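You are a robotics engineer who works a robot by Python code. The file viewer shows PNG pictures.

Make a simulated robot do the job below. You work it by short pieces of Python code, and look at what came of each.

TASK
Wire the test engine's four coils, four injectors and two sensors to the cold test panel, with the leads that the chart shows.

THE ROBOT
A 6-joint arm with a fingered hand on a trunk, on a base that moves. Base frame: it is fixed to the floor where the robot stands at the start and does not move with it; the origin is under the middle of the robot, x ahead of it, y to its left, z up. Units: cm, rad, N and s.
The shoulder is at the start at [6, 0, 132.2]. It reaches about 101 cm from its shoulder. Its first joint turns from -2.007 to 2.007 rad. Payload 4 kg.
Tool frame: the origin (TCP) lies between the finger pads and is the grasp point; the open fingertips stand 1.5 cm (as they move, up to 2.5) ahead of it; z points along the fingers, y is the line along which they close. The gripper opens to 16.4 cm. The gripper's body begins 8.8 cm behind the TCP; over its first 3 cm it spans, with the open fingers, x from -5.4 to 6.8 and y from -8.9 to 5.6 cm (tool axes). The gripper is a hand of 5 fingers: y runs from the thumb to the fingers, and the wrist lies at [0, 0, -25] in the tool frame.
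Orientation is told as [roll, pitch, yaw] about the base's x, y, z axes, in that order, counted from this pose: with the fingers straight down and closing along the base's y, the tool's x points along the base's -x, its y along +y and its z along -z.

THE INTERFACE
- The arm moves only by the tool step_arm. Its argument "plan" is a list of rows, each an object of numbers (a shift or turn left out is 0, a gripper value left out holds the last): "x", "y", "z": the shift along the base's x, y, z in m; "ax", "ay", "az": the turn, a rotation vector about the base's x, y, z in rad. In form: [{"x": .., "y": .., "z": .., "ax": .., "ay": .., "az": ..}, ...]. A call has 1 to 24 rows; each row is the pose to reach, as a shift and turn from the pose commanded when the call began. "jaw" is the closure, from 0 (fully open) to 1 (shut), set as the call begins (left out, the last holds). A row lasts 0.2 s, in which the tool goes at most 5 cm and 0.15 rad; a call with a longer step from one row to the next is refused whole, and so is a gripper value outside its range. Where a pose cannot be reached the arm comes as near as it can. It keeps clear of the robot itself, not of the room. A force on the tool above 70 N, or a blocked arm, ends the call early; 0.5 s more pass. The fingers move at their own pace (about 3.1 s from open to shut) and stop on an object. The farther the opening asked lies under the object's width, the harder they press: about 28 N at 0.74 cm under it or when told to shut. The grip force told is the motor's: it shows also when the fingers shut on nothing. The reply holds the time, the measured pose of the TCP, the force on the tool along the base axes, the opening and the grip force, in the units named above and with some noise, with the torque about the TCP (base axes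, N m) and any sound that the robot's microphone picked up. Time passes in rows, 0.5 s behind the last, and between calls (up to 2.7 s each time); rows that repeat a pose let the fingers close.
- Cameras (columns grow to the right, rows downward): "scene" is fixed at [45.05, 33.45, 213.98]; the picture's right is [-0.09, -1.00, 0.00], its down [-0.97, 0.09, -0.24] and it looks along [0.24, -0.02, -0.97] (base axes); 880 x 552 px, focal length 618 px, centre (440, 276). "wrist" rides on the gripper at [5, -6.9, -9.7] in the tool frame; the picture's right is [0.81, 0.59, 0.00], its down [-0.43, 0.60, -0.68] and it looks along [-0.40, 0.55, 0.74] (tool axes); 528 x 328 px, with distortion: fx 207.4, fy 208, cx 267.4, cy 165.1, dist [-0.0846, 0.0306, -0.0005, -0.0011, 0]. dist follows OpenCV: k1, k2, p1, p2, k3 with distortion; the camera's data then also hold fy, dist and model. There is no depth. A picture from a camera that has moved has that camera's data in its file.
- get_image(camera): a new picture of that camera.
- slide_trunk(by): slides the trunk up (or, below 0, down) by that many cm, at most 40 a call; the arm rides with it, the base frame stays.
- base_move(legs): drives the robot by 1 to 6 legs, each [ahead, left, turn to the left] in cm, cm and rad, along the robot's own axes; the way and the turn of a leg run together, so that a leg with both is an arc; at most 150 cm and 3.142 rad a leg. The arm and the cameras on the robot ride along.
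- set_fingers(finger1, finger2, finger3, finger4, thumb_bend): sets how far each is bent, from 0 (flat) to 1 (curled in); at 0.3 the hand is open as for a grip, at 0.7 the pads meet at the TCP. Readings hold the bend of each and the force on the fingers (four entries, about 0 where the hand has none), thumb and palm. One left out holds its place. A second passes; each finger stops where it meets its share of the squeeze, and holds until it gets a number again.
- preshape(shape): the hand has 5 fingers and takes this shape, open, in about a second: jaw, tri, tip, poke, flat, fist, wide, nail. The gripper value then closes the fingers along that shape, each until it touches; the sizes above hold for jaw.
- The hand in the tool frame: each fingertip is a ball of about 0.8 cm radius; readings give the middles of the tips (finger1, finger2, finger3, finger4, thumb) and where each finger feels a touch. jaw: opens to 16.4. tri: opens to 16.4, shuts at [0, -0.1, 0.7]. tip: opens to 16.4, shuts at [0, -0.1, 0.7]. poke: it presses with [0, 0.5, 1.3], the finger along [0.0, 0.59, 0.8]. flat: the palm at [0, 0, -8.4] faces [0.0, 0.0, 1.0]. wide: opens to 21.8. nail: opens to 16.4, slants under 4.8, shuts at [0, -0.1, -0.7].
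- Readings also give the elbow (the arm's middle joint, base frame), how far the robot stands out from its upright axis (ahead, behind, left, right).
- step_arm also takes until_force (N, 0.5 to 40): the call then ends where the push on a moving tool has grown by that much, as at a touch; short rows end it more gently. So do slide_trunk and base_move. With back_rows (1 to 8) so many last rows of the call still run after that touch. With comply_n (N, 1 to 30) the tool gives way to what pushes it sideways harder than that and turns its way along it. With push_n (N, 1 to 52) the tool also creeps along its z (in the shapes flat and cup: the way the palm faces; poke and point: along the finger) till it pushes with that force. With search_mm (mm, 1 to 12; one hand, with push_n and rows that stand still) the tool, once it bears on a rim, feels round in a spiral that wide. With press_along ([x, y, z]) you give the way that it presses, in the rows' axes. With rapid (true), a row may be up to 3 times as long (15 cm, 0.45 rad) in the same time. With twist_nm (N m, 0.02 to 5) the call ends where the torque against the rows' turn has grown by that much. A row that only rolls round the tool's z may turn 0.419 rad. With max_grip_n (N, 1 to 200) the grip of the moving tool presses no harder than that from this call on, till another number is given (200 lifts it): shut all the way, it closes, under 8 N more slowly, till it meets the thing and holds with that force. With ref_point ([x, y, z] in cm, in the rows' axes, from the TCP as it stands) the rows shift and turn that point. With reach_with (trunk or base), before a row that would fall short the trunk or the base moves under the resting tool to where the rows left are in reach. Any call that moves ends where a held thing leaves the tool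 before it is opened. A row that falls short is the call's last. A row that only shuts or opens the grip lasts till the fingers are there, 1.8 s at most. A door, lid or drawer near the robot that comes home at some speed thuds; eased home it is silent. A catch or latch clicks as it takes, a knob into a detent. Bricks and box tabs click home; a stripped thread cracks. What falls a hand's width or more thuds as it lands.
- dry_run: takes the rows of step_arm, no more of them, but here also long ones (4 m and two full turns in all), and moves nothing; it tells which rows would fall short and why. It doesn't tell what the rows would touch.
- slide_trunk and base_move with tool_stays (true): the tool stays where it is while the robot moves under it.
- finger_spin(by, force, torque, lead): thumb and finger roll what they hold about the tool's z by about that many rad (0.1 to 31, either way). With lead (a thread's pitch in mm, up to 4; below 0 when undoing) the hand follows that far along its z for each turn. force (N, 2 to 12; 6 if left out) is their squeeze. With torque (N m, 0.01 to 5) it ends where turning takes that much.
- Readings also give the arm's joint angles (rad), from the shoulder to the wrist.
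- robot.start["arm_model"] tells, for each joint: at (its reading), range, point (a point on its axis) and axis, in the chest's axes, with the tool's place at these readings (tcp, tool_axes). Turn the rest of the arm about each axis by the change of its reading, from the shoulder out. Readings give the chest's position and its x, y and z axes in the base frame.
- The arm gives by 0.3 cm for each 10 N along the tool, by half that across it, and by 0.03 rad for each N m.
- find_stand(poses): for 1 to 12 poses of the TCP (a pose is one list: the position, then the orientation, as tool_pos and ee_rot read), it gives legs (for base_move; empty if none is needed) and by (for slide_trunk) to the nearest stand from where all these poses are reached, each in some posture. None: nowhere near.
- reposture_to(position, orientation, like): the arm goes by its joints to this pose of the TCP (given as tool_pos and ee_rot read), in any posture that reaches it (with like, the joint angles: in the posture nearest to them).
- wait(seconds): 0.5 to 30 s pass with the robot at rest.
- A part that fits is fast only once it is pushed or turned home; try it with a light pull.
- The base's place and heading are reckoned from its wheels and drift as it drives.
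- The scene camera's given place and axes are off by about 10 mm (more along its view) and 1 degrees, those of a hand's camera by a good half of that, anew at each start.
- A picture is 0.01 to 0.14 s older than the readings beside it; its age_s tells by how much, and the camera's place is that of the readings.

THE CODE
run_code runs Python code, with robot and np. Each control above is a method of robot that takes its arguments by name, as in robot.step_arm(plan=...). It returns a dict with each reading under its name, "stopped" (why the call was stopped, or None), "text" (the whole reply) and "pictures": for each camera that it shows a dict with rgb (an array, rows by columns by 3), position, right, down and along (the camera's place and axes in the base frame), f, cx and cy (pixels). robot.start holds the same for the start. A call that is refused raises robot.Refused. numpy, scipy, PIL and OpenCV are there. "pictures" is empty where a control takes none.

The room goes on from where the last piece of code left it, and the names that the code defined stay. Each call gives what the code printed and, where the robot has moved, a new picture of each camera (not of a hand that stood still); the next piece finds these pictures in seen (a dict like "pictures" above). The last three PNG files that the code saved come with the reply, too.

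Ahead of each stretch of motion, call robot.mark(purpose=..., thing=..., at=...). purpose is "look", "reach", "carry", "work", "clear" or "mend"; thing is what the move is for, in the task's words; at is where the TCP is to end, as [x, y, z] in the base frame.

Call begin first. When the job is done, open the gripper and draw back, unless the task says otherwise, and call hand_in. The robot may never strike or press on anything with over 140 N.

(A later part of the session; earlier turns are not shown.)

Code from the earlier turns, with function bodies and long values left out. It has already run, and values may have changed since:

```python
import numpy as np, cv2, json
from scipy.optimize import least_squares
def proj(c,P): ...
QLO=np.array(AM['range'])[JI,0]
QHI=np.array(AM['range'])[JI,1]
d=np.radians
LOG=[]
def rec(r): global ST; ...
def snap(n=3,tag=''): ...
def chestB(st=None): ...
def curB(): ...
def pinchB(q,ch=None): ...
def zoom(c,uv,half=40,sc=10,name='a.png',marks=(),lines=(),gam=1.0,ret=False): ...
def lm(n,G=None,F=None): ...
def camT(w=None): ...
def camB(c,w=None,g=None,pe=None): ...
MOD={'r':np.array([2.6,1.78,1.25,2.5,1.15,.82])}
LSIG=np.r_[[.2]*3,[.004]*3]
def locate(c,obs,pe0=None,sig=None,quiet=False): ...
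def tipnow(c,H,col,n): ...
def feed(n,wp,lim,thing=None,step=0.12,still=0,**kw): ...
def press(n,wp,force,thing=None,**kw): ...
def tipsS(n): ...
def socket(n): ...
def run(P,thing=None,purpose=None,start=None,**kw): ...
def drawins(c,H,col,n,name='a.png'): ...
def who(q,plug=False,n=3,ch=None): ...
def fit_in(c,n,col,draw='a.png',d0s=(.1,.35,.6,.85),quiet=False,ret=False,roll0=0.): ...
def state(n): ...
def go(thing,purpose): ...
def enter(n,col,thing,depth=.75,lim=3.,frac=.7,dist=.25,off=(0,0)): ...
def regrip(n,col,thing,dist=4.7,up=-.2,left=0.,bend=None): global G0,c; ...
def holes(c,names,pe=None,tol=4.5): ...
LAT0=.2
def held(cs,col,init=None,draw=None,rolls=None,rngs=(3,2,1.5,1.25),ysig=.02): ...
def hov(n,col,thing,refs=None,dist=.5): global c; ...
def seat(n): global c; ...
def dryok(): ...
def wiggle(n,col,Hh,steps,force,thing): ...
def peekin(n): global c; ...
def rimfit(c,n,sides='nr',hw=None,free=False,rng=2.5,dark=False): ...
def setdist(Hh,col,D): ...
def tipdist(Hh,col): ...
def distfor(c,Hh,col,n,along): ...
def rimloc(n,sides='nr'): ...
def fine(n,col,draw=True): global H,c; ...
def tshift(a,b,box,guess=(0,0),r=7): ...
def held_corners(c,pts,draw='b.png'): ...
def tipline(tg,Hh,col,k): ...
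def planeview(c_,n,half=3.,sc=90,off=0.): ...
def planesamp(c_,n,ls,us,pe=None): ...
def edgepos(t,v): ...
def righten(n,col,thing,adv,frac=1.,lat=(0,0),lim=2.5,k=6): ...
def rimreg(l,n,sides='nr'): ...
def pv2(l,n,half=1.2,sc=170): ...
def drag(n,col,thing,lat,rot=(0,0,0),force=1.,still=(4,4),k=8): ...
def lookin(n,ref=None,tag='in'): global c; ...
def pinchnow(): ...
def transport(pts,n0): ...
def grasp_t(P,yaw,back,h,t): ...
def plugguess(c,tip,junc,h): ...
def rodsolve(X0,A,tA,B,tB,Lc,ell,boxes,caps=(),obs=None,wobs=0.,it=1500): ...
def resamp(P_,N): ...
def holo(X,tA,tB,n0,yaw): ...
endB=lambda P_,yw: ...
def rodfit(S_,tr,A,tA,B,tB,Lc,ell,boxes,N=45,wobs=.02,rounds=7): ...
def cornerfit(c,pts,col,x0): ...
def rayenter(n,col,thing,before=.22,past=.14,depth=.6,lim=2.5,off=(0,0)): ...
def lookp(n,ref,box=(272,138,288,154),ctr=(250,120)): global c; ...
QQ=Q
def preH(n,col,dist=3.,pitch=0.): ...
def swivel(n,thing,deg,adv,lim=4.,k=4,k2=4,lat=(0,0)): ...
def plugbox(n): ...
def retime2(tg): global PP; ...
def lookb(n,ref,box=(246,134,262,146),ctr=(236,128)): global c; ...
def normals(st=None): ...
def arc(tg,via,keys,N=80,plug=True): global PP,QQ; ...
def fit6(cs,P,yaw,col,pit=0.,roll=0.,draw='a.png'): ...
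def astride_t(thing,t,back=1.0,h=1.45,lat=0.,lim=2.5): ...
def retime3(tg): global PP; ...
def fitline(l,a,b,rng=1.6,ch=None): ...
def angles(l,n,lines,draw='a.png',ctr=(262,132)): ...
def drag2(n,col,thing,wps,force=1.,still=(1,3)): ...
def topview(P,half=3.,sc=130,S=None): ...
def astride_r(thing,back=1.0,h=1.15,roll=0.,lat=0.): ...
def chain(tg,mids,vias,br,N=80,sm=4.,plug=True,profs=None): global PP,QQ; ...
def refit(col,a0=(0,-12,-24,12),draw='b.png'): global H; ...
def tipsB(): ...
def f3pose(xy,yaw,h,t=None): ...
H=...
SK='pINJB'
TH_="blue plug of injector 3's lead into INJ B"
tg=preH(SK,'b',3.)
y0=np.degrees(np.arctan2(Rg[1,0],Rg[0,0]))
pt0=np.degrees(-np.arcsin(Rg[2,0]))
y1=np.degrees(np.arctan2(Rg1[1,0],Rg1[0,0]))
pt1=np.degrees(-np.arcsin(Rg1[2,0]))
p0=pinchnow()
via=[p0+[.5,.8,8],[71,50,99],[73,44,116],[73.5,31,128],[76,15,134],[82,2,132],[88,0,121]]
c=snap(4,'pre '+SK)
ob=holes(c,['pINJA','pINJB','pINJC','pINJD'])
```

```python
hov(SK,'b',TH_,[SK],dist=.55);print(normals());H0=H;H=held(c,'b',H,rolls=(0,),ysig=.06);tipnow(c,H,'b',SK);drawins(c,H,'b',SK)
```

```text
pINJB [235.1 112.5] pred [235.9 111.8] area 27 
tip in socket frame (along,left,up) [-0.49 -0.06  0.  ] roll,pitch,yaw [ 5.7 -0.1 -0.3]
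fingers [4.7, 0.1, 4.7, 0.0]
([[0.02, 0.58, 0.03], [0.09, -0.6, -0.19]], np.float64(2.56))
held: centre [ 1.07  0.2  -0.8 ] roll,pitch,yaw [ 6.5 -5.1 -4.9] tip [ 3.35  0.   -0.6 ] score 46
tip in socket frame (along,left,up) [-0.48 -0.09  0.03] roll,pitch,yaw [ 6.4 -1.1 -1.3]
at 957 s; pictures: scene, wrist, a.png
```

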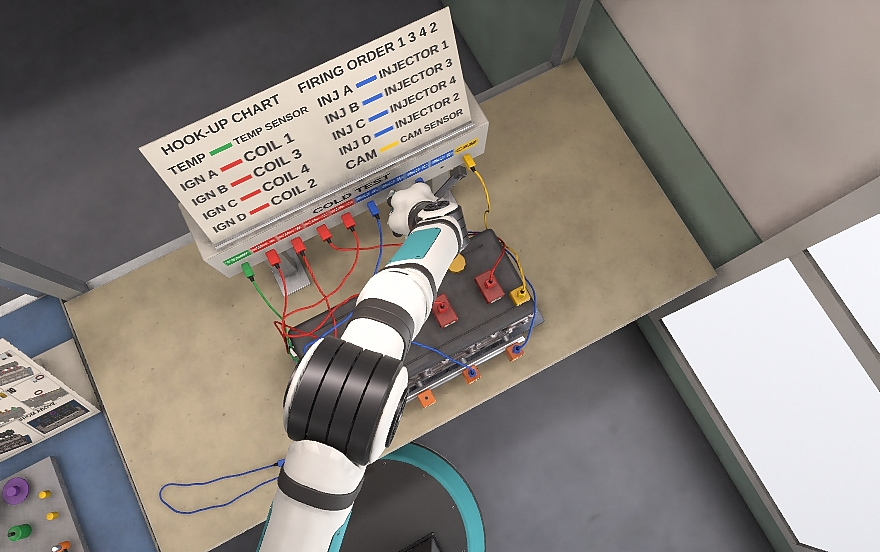

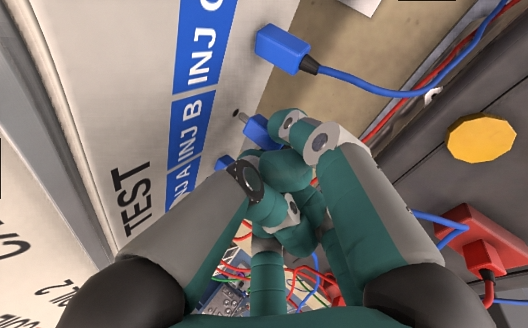

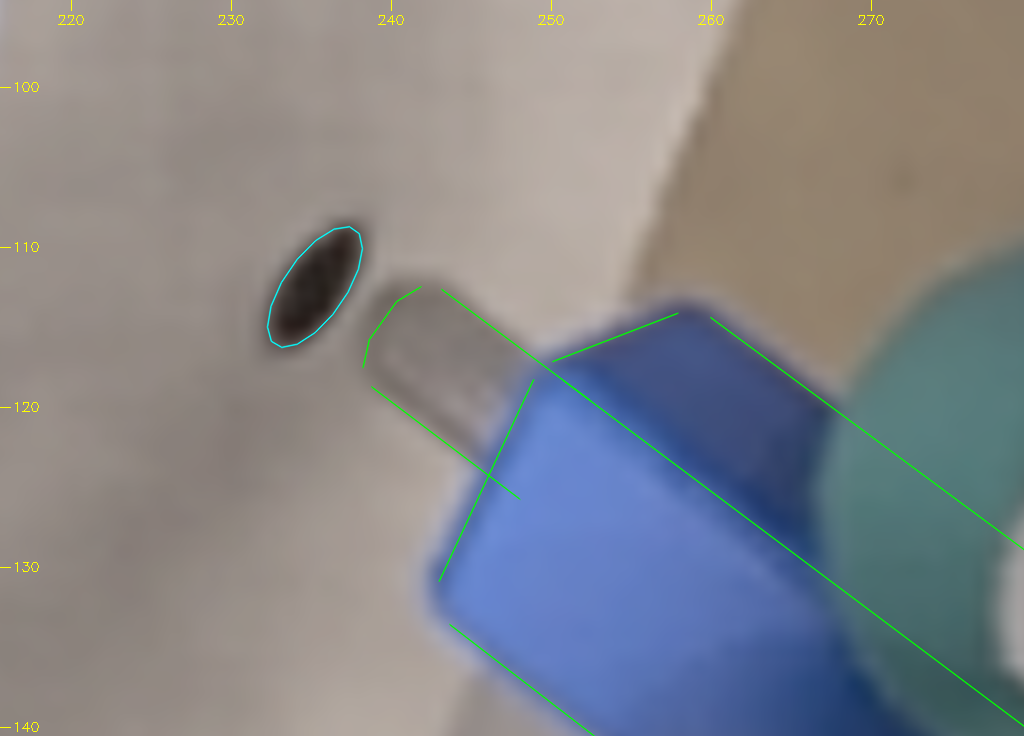

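```python
cfree=c;enter(SK,'b',TH_,depth=.5,lim=2.2,off=(.05,.06));lookb(SK,cfree,(244,122,262,140),(246,121));print(normals())
```

```text
to target [ 0.47 -0.02  0.05] force [-1.7  0.9  1. ] fingers [4.9, 5.0] stopped in row 8: the force on the tool 
tip in socket frame (along,left,up) [0.2  0.   0.02] roll,pitch,yaw [ 6.3 -0.1 -0.4]
body shift (array([1.17, 0.17]), 0.93)
([[0.17, 0.53, 0.06], [-0.04, -0.69, -0.16]], np.float64(2.66))
at 960 s; pictures: scene, wrist, a.png
```

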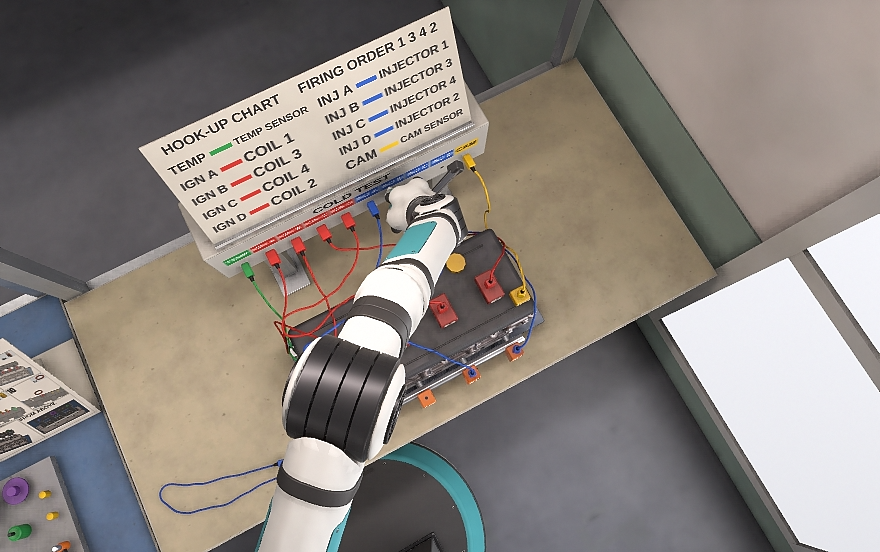

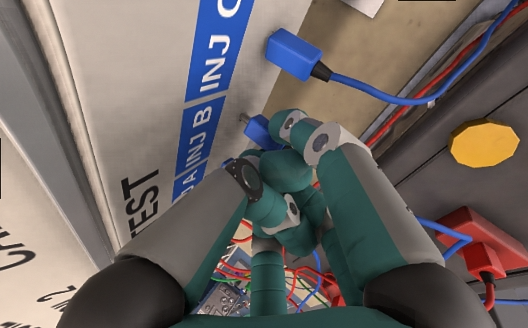

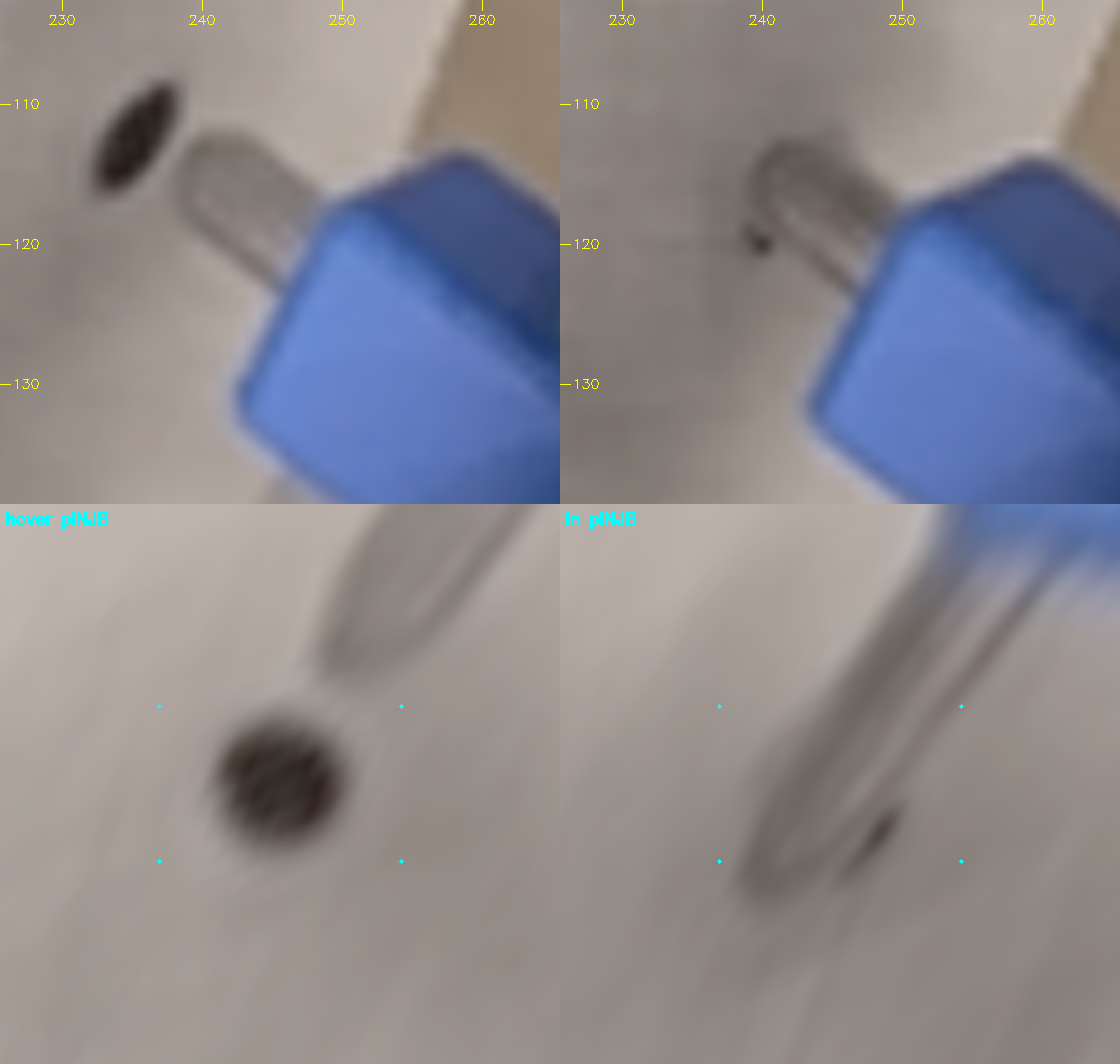

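```python
Hn=held(c,'b',H,rolls=(0,),ysig=.06)
ct=camT();uv=proj(ct,Hn[0]+Hn[1][:,0]*MOD['b'][3]);print('tip px',uv.round(1),'hole pred',proj(camB(c,pe=c['pe']),lm(SK)).round(1))
def onplane(c,n,uv):
    cam=camB(c,pe=c['pe']);S_,Rs=socket(n);return least_squares(lambda x:proj(cam,S_+Rs@[0,x[0],x[1]])-uv,[0,0]).x
print('tip on the face',onplane(c,SK,uv).round(2),'hole by sliver',onplane(c,SK,np.array([241.8,117.3])).round(2))
print('plug INJ C shift',tshift(cfree,c,(256,24,300,72),(10,4),r=8),'pred',(proj(camB(c,pe=c['pe']),lm('pINJC')+[-1,0,0])-proj(camB(cfree,pe=cfree['pe']),lm('pINJC')+[-1,0,0])).round(2))
print('label shift',tshift(cfree,c,(178,104,212,136),(8,6),r=8),'pred',(proj(camB(c,pe=c['pe']),lm(SK)+[0,0,3.3])-proj(camB(cfree,pe=cfree['pe']),lm(SK)+[0,0,3.3])).round(2),proj(camB(cfree,pe=cfree['pe']),lm(SK)+[0,0,3.3]).round(1))
drawins(c,Hn,'b',SK);zoom(c,(243,117),(12,10),45,'b.png',gam=.8)
```

```text
held: centre [ 1.01  0.2  -0.72] roll,pitch,yaw [ 7.1 -4.8 -4.3] tip [ 3.3   0.03 -0.52] score 43
tip px [241.4 115.7] hole pred [242.8 116.7]
tip on the face [-0.18  0.25] hole by sliver [0.01 0.11]
plug INJ C shift (array([10.  ,  4.67]), 0.93) pred [11.8   5.49]
label shift (array([9.83, 6.17]), 0.85) pred [9.07 5.73] [201.2 127.1]
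at 960 s; pictures: a.png, b.png
```

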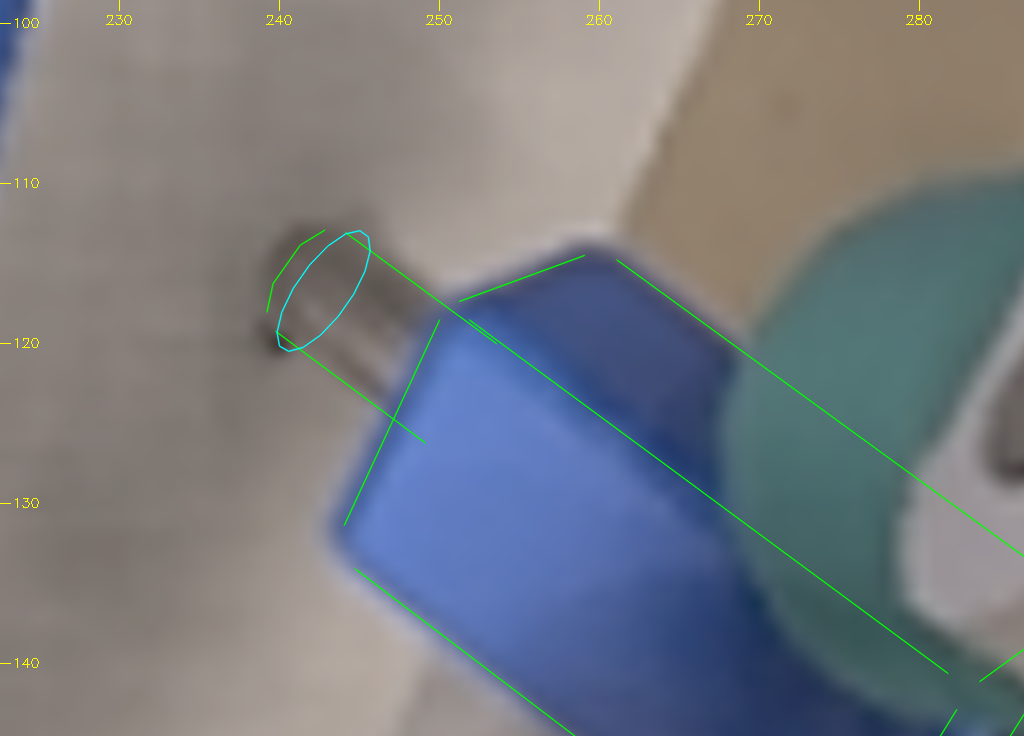

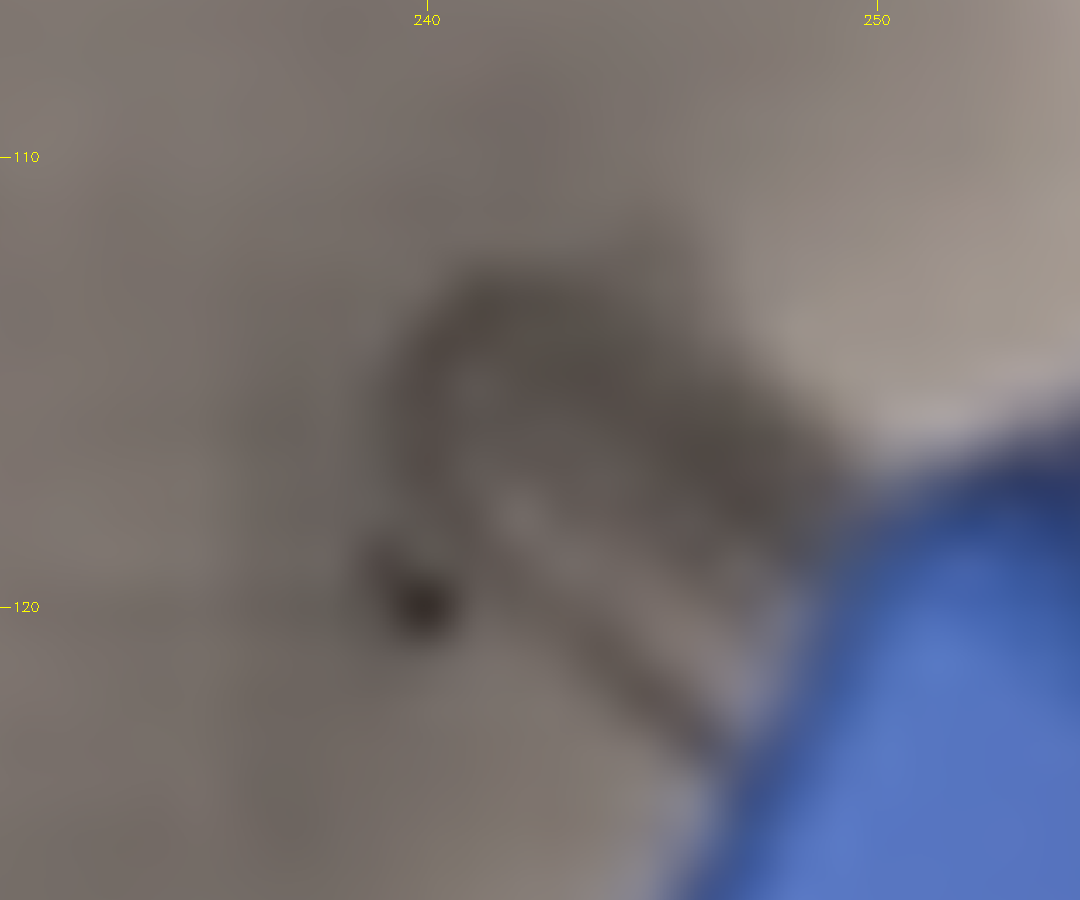

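```python
H=Hn
r=drag2(SK,'b',TH_,[(.40,-.26,0,0,0,5)],force=1.);lookb(SK,cfree,(244,122,262,140),(246,121));print(normals())
```

```text
tip moved [ 0.04  0.35 -0.29] force [-0.5  0.8 -0.5] fingers [4.6, 4.4] ['mean force: [-0.16, -0.39, -0.01]']
tip in socket frame (along,left,up) [ 0.16  0.31 -0.21] roll,pitch,yaw [6.8 0.2 0.2]
body shift (array([ 1.83, -0.67]), 0.93)
([[0.26, 0.62, 0.08], [-0.09, -0.55, -0.06]], np.float64(2.59))
at 962 s; pictures: scene, wrist, a.png
```

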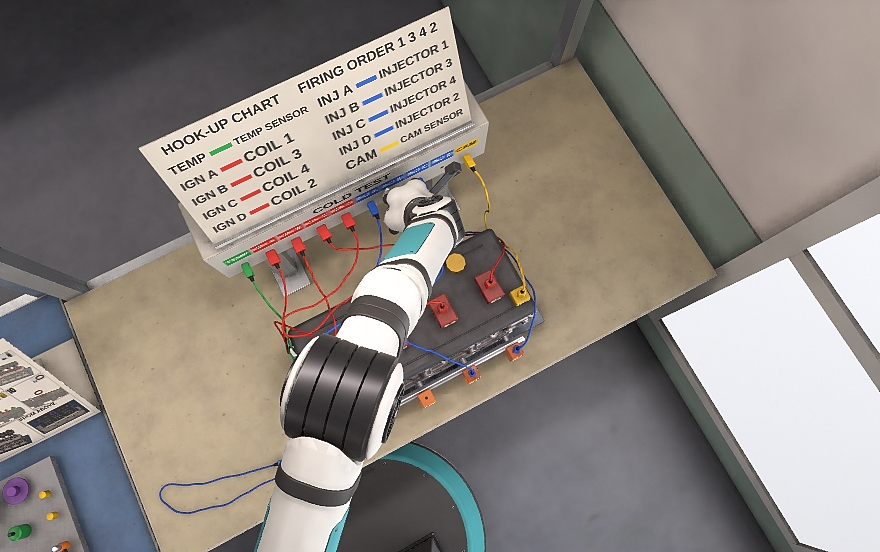

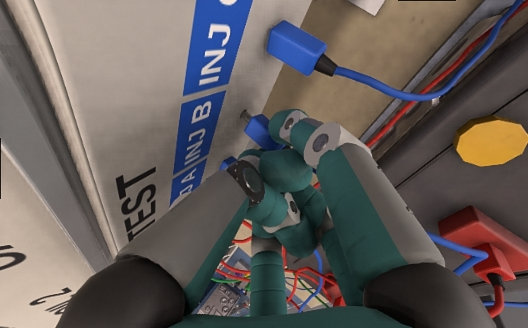

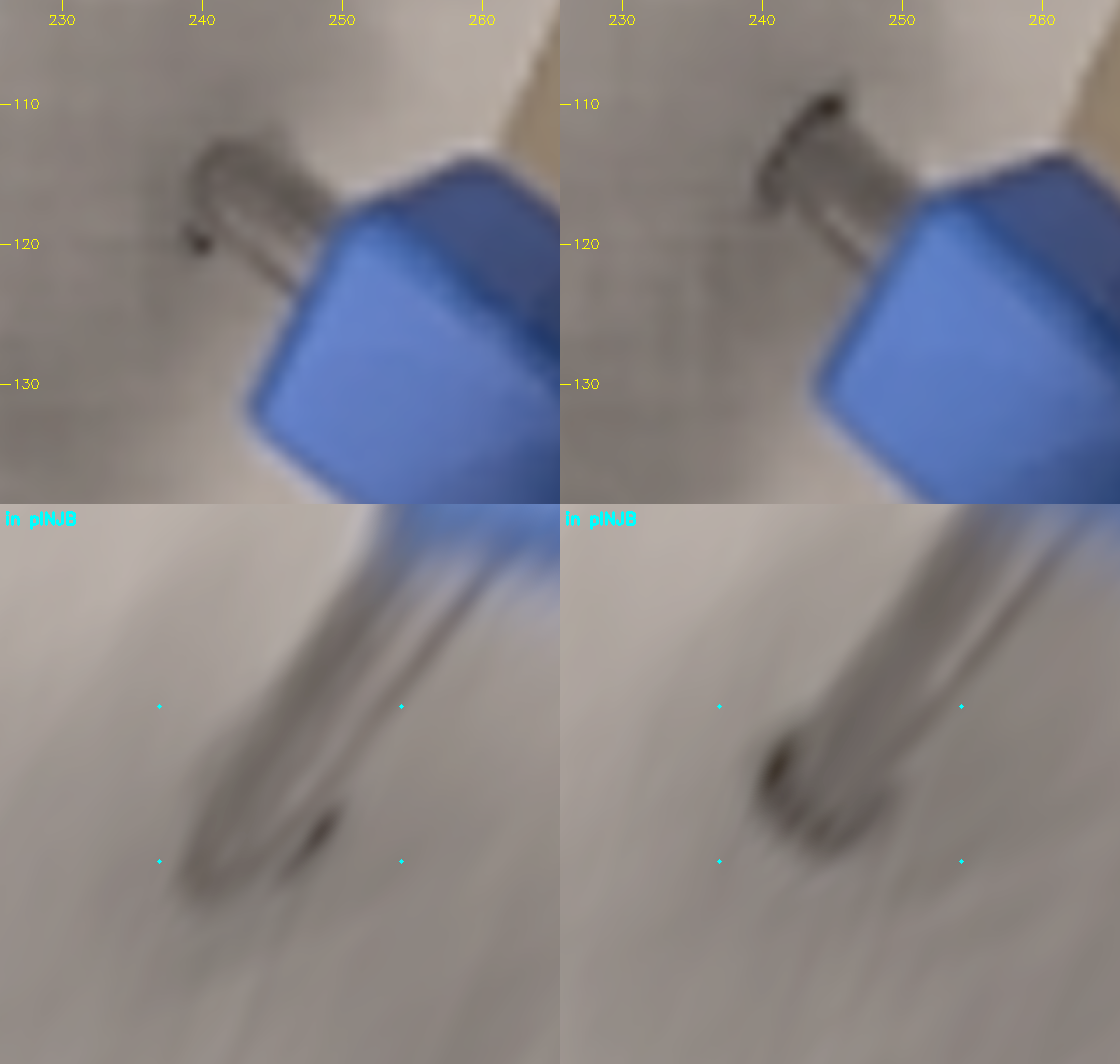

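```python
x=fit_in(c,SK,'b',d0s=(0.,.15,.3),roll0=d(7),draw=None)
l=float(np.clip(np.degrees(x[3])*.04,-.18,.1));u=float(np.clip(-np.degrees(x[2])*.04,-.1,.15));print(l,u)
r=feed(SK,[(.2,l*.6,u*.6),(.8,l,u)],4.5,TH_,step=.1);seat(SK);x=fit_in(c,SK,'b',d0s=(.2,.35,.5),roll0=d(7));print(normals())
```

```text
in pINJB depth 0.08 roll,pitch,yaw [ 8.6 -0.  -4.5] off [-0.02 -0.02] pinch on plug [-0.79 -0.08  0.65] score 40
-0.17989495776556882 0.0004601213737502086
moved [ 0.52 -0.11 -0.07] force [ 0.4 -0.1  0.5] fingers 4.4 4.2 ['stopped in row 9: the force on the tool changed by as much as was asked; the commanded pos']
home pINJB depth 0.34 roll,pitch,yaw [ 9.3  1.5 -2.5] off [ 0.01 -0.01] pinch on plug [-0.55 -0.11  0.55] score 34
([[0.12, 0.56, 0.0], [0.01, -0.56, -0.07]], np.float64(2.59))
at 964 s; pictures: scene, wrist, b.png, a.png
```

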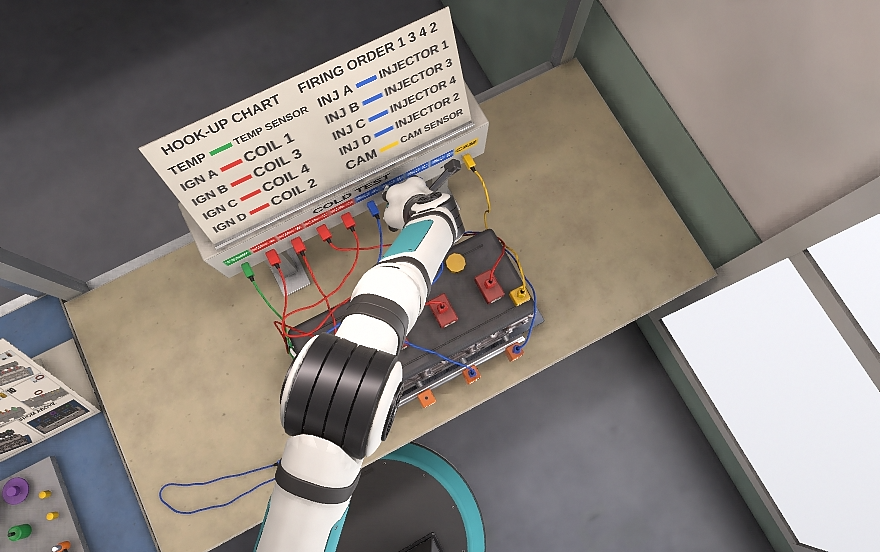

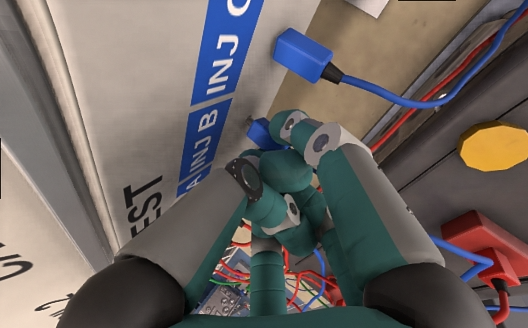

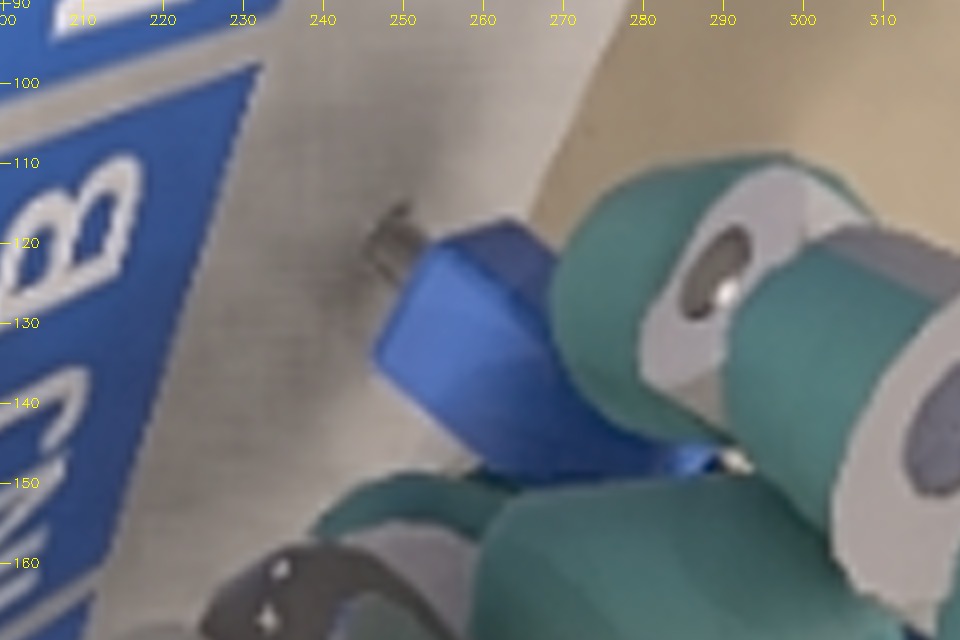

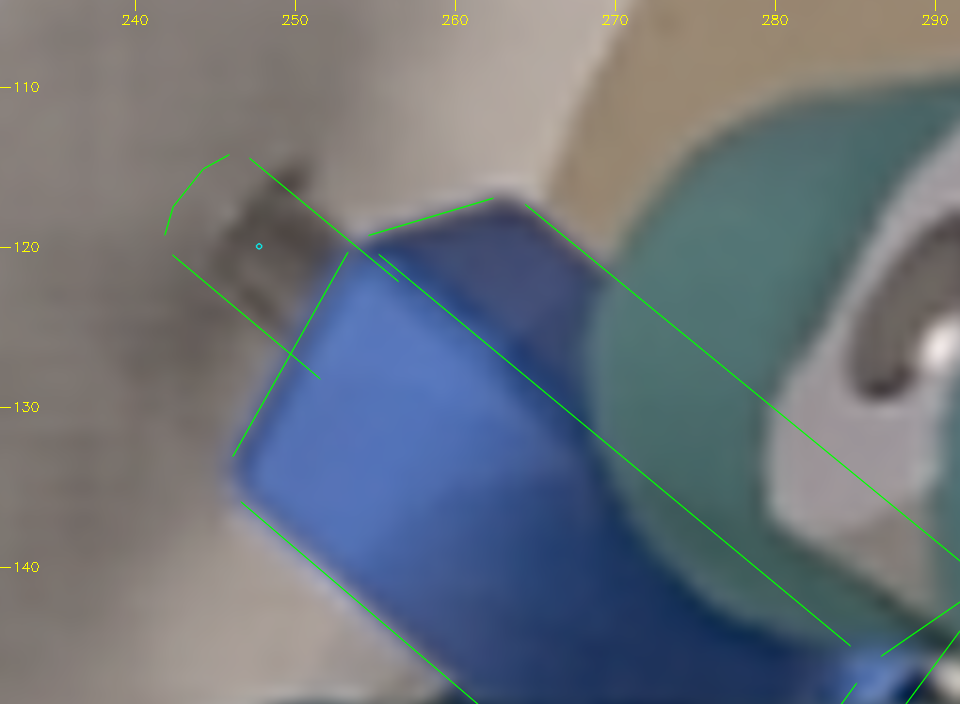

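```python
r=feed(SK,[(.2,-.05,-.02),(.6,-.08,-.04)],5.5,TH_,step=.1);seat(SK);x=fit_in(c,SK,'b',d0s=(.3,.4,.55),roll0=d(8));print(normals())
```

```text
moved [ 0.14 -0.05 -0.03] force [-2.7 -0.1  1.3] fingers 5.1 5.2 ['stopped in row 8: the force on the tool changed by as much as was asked; the commanded pos']
home pINJB depth 0.30 roll,pitch,yaw [11.2  1.9 -1. ] off [ 0.01 -0.01] pinch on plug [-0.41 -0.07  0.43] score 30
([[0.02, 0.65, -0.04], [0.05, -0.44, -0.02]], np.float64(2.47))
at 966 s; pictures: scene, wrist, b.png, a.png
```

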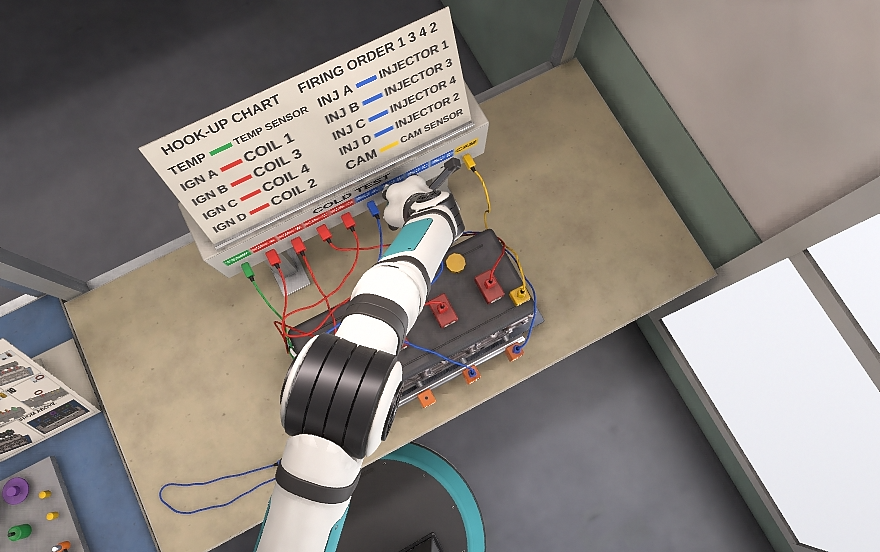

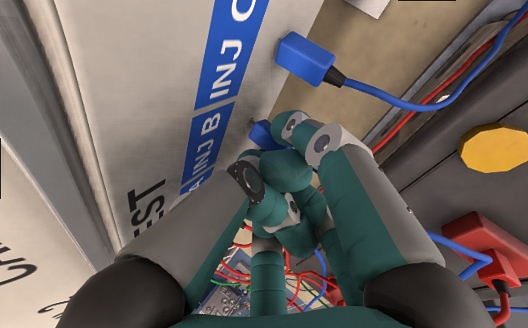

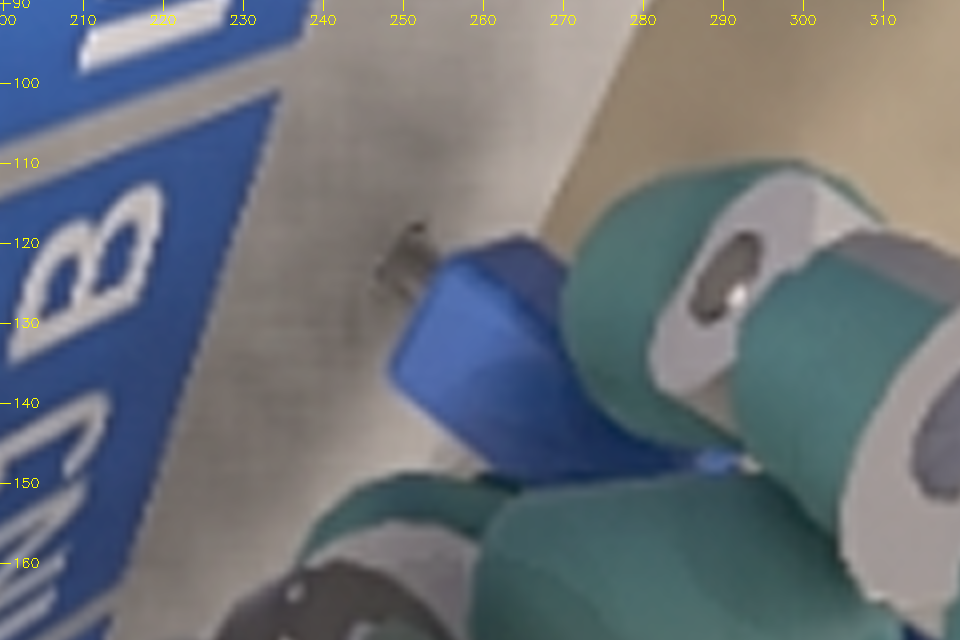

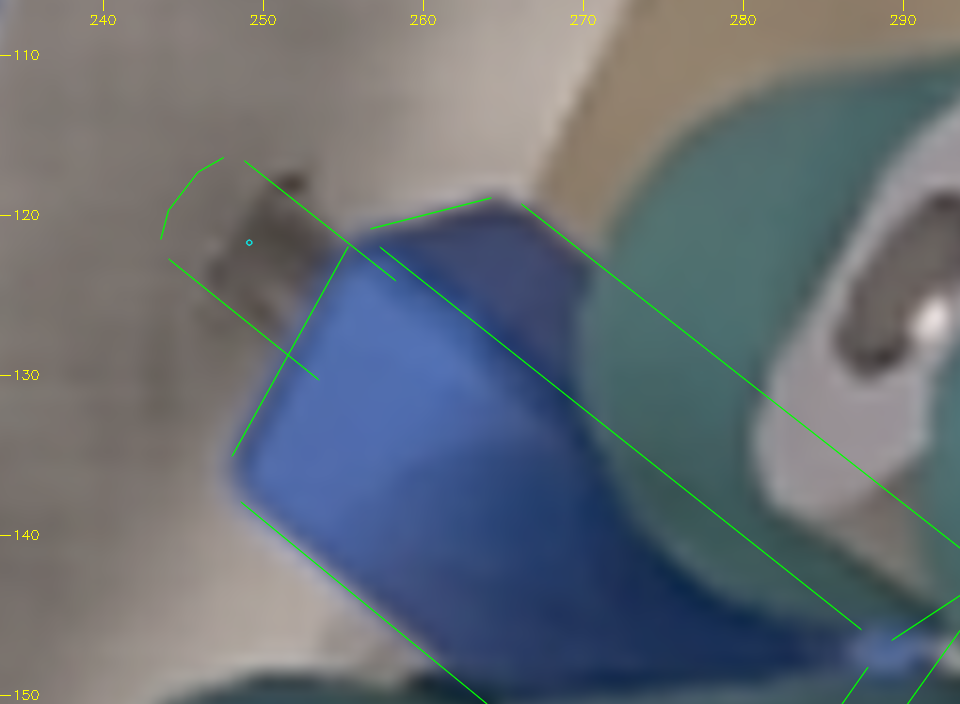

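```python
q=regrip(SK,'b',TH_,dist=4.55,up=-.2,left=-.1)
if q is not None: x=fit_in(c,SK,'b',d0s=(.2,.35,.5),roll0=d(9));zoom(c,(260,130),(60,40),8,'b.png',gam=.7)
```

```text
tips f1,f3,f2 (along,left,up) [[-4.55, -2.28, -0.17], [-4.54, 1.81, -0.14], [-4.19, 0.09, 2.41]]
behind pINJB depth 0.43 roll,pitch,yaw [10.9  1.6 -1.4] off [ 0.01 -0.01] pinch on plug [-2.65 -0.38 -0.23] score 72
at 969 s; pictures: scene, wrist, a.png, b.png
```

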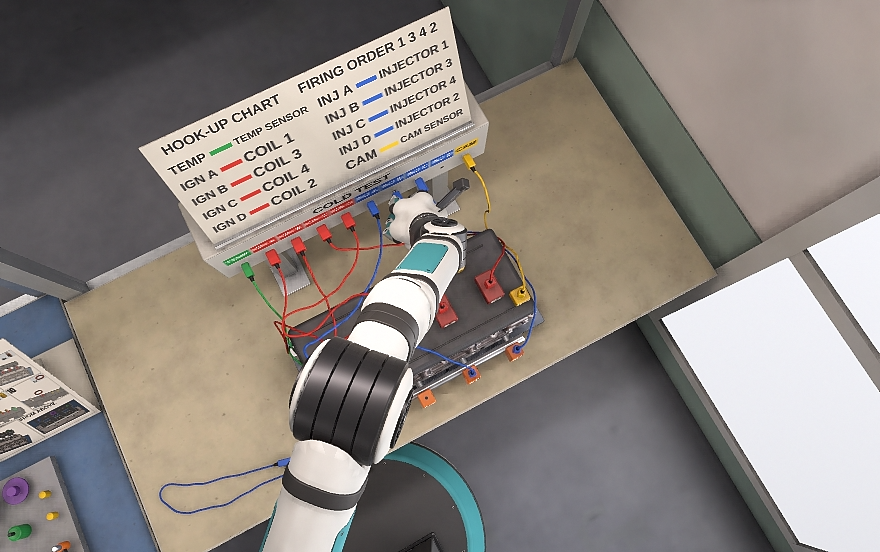

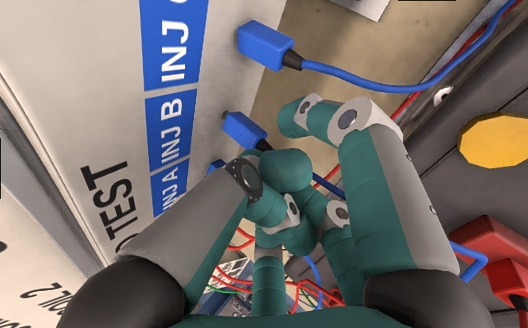

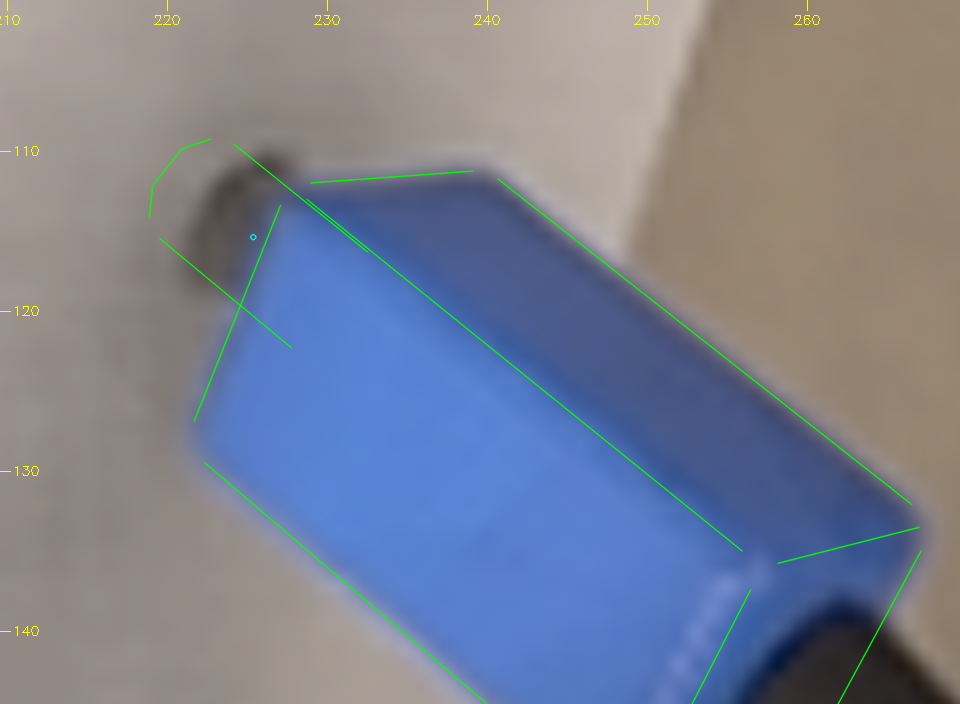

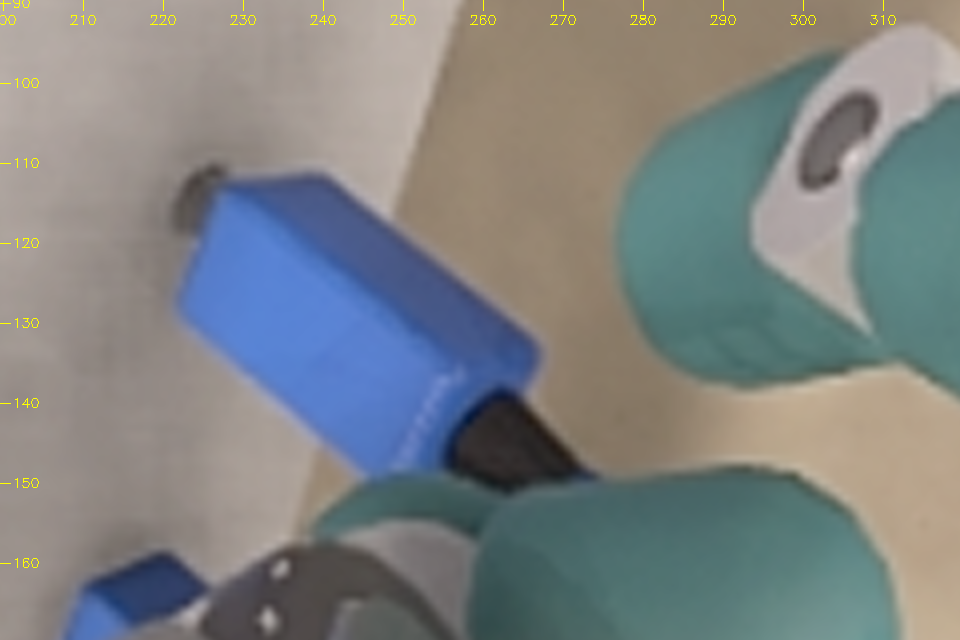

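```python
p,R=curB();Rs=socket(SK)[1];r=run([(p+Rs@[0,.15,0],R)],TH_,"work")
r=rec(robot.set_fingers(finger1=.70,finger3=.70));print(r['finger forces'],r['bend']);q=tipsS(SK)
seat(SK);state(SK);x=fit_in(c,SK,'b',d0s=(.3,.45,.6),roll0=d(9),draw=None)
if x[0]>.25 and abs(x[2])<d(6) and abs(x[3])<d(6):
    l=float(np.clip(np.degrees(x[3])*.04+.05,-.1,.2))
    r=feed(SK,[(.12,l*.5,.03),(.45,l,.08),(1.6,l,.15)],16,TH_,step=.15);seat(SK);x=fit_in(c,SK,'b',d0s=(.5,.7,.9),roll0=d(9))
```

```text
[0.8, 0.1, 2.3, 0.1, 0.0, 0.0] [0.67, 0.82, 0.69, 0.9, 1.0]
tips f1,f3,f2 (along,left,up) [[-4.19, -1.01, -0.04], [-4.15, 0.92, -0.04], [-4.2, 0.41, 2.46]]
touch [[-4.1, -0.34, 0.09], [-4.15, 0.36, 0.18]] hand centre [-4.21 -0.04 -0.45]
home pINJB depth 0.38 roll,pitch,yaw [11.2  1.5  0.4] off [0.03 0.01] pinch on plug [-2.25 -0.01 -0.07] score 75
moved [ 0.79  0.01 -0.01] force [-7.4 -0.2  1. ] fingers 6.4 5.7 ['stopped in row 12: the force on the tool changed by as much as was asked; the commanded po']
home pINJB depth 0.71 roll,pitch,yaw [16.4  3.9 -3.1] off [0.04 0.02] pinch on plug [-1.77 -0.38 -0.34] score 56
at 974 s; pictures: scene, wrist, b.png, a.png
```

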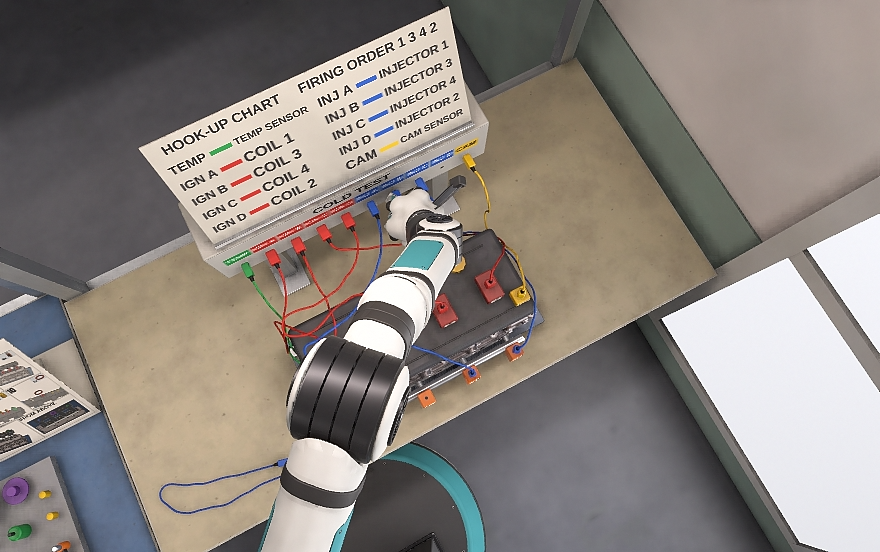

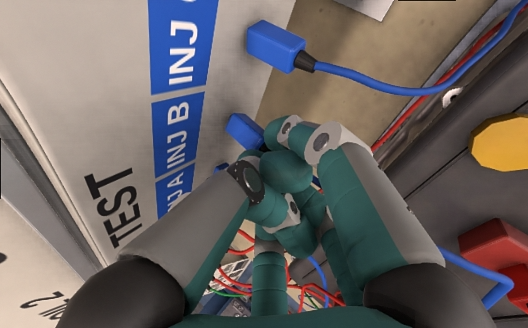

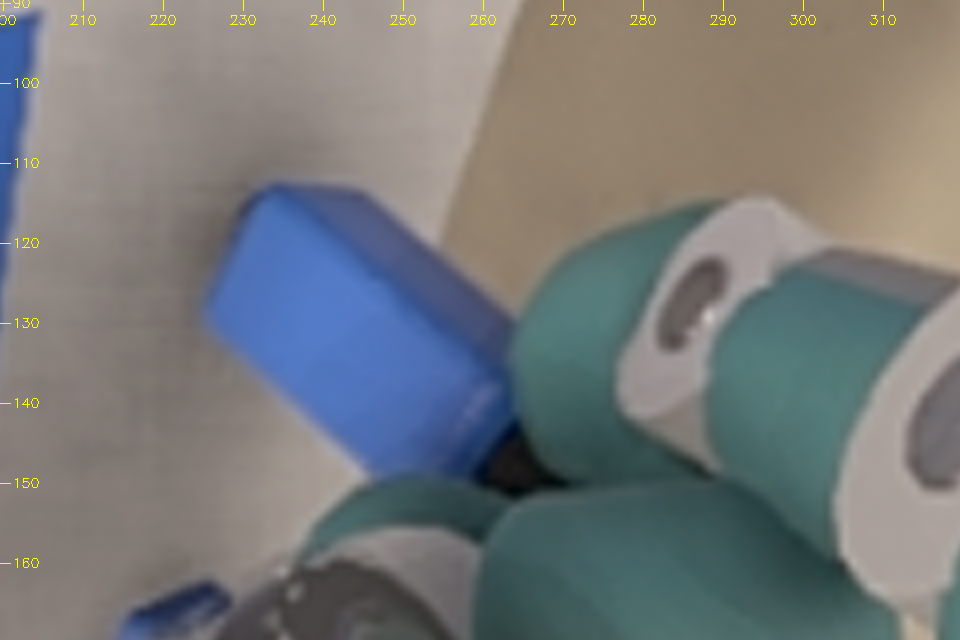

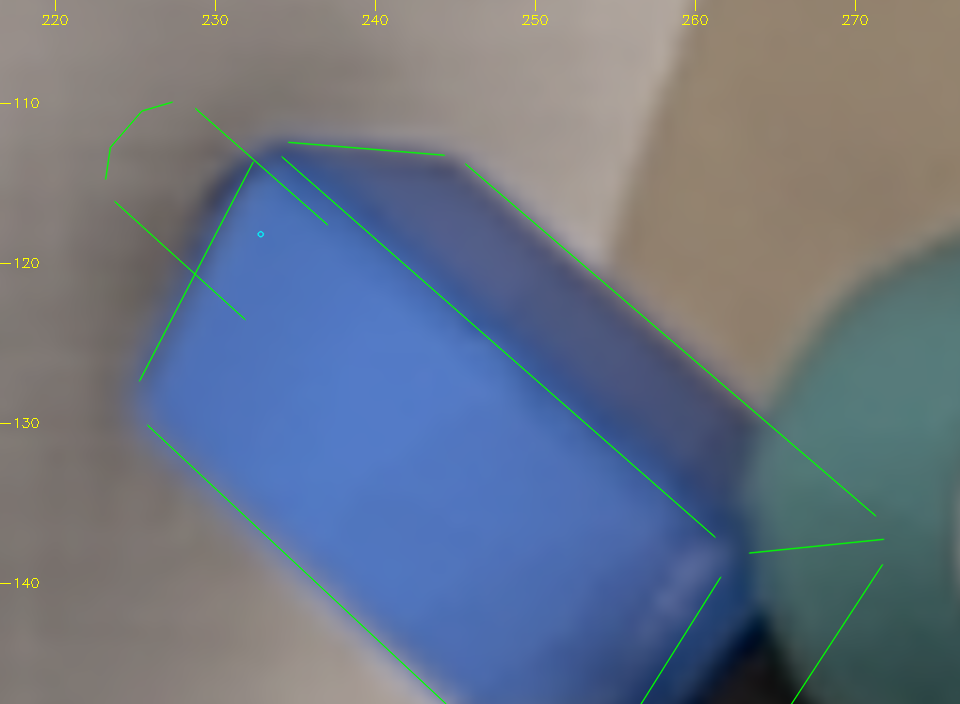

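```python
r=press(SK,[(0,-.05,-.04),(0,-.1,-.08),(0,-.14,-.12)]+[(0,-.14,-.12)]*5,17,TH_);seat(SK);x=fit_in(c,SK,'b',d0s=(.6,.75,.9),roll0=d(15));tipsS(SK)
```

```text
moved [ 0.58 -0.05 -0.14] force [-9.1 -1.4 -0.3] fingers 4.5 7.1 ['mean force: [-12.73, -4.5, 0.26]', 'heard: snap']
home pINJB depth 0.97 roll,pitch,yaw [17.3 -1.2 -0.6] off [0.04 0.03] pinch on plug [-1.71 -0.14 -0.22] score 52
tips f1,f3,f2 (along,left,up) [[-3.26, -0.82, -0.37], [-3.2, 0.92, -0.38], [-2.8, 0.22, 2.12]]
at 976 s; pictures: scene, wrist, b.png, a.png
```

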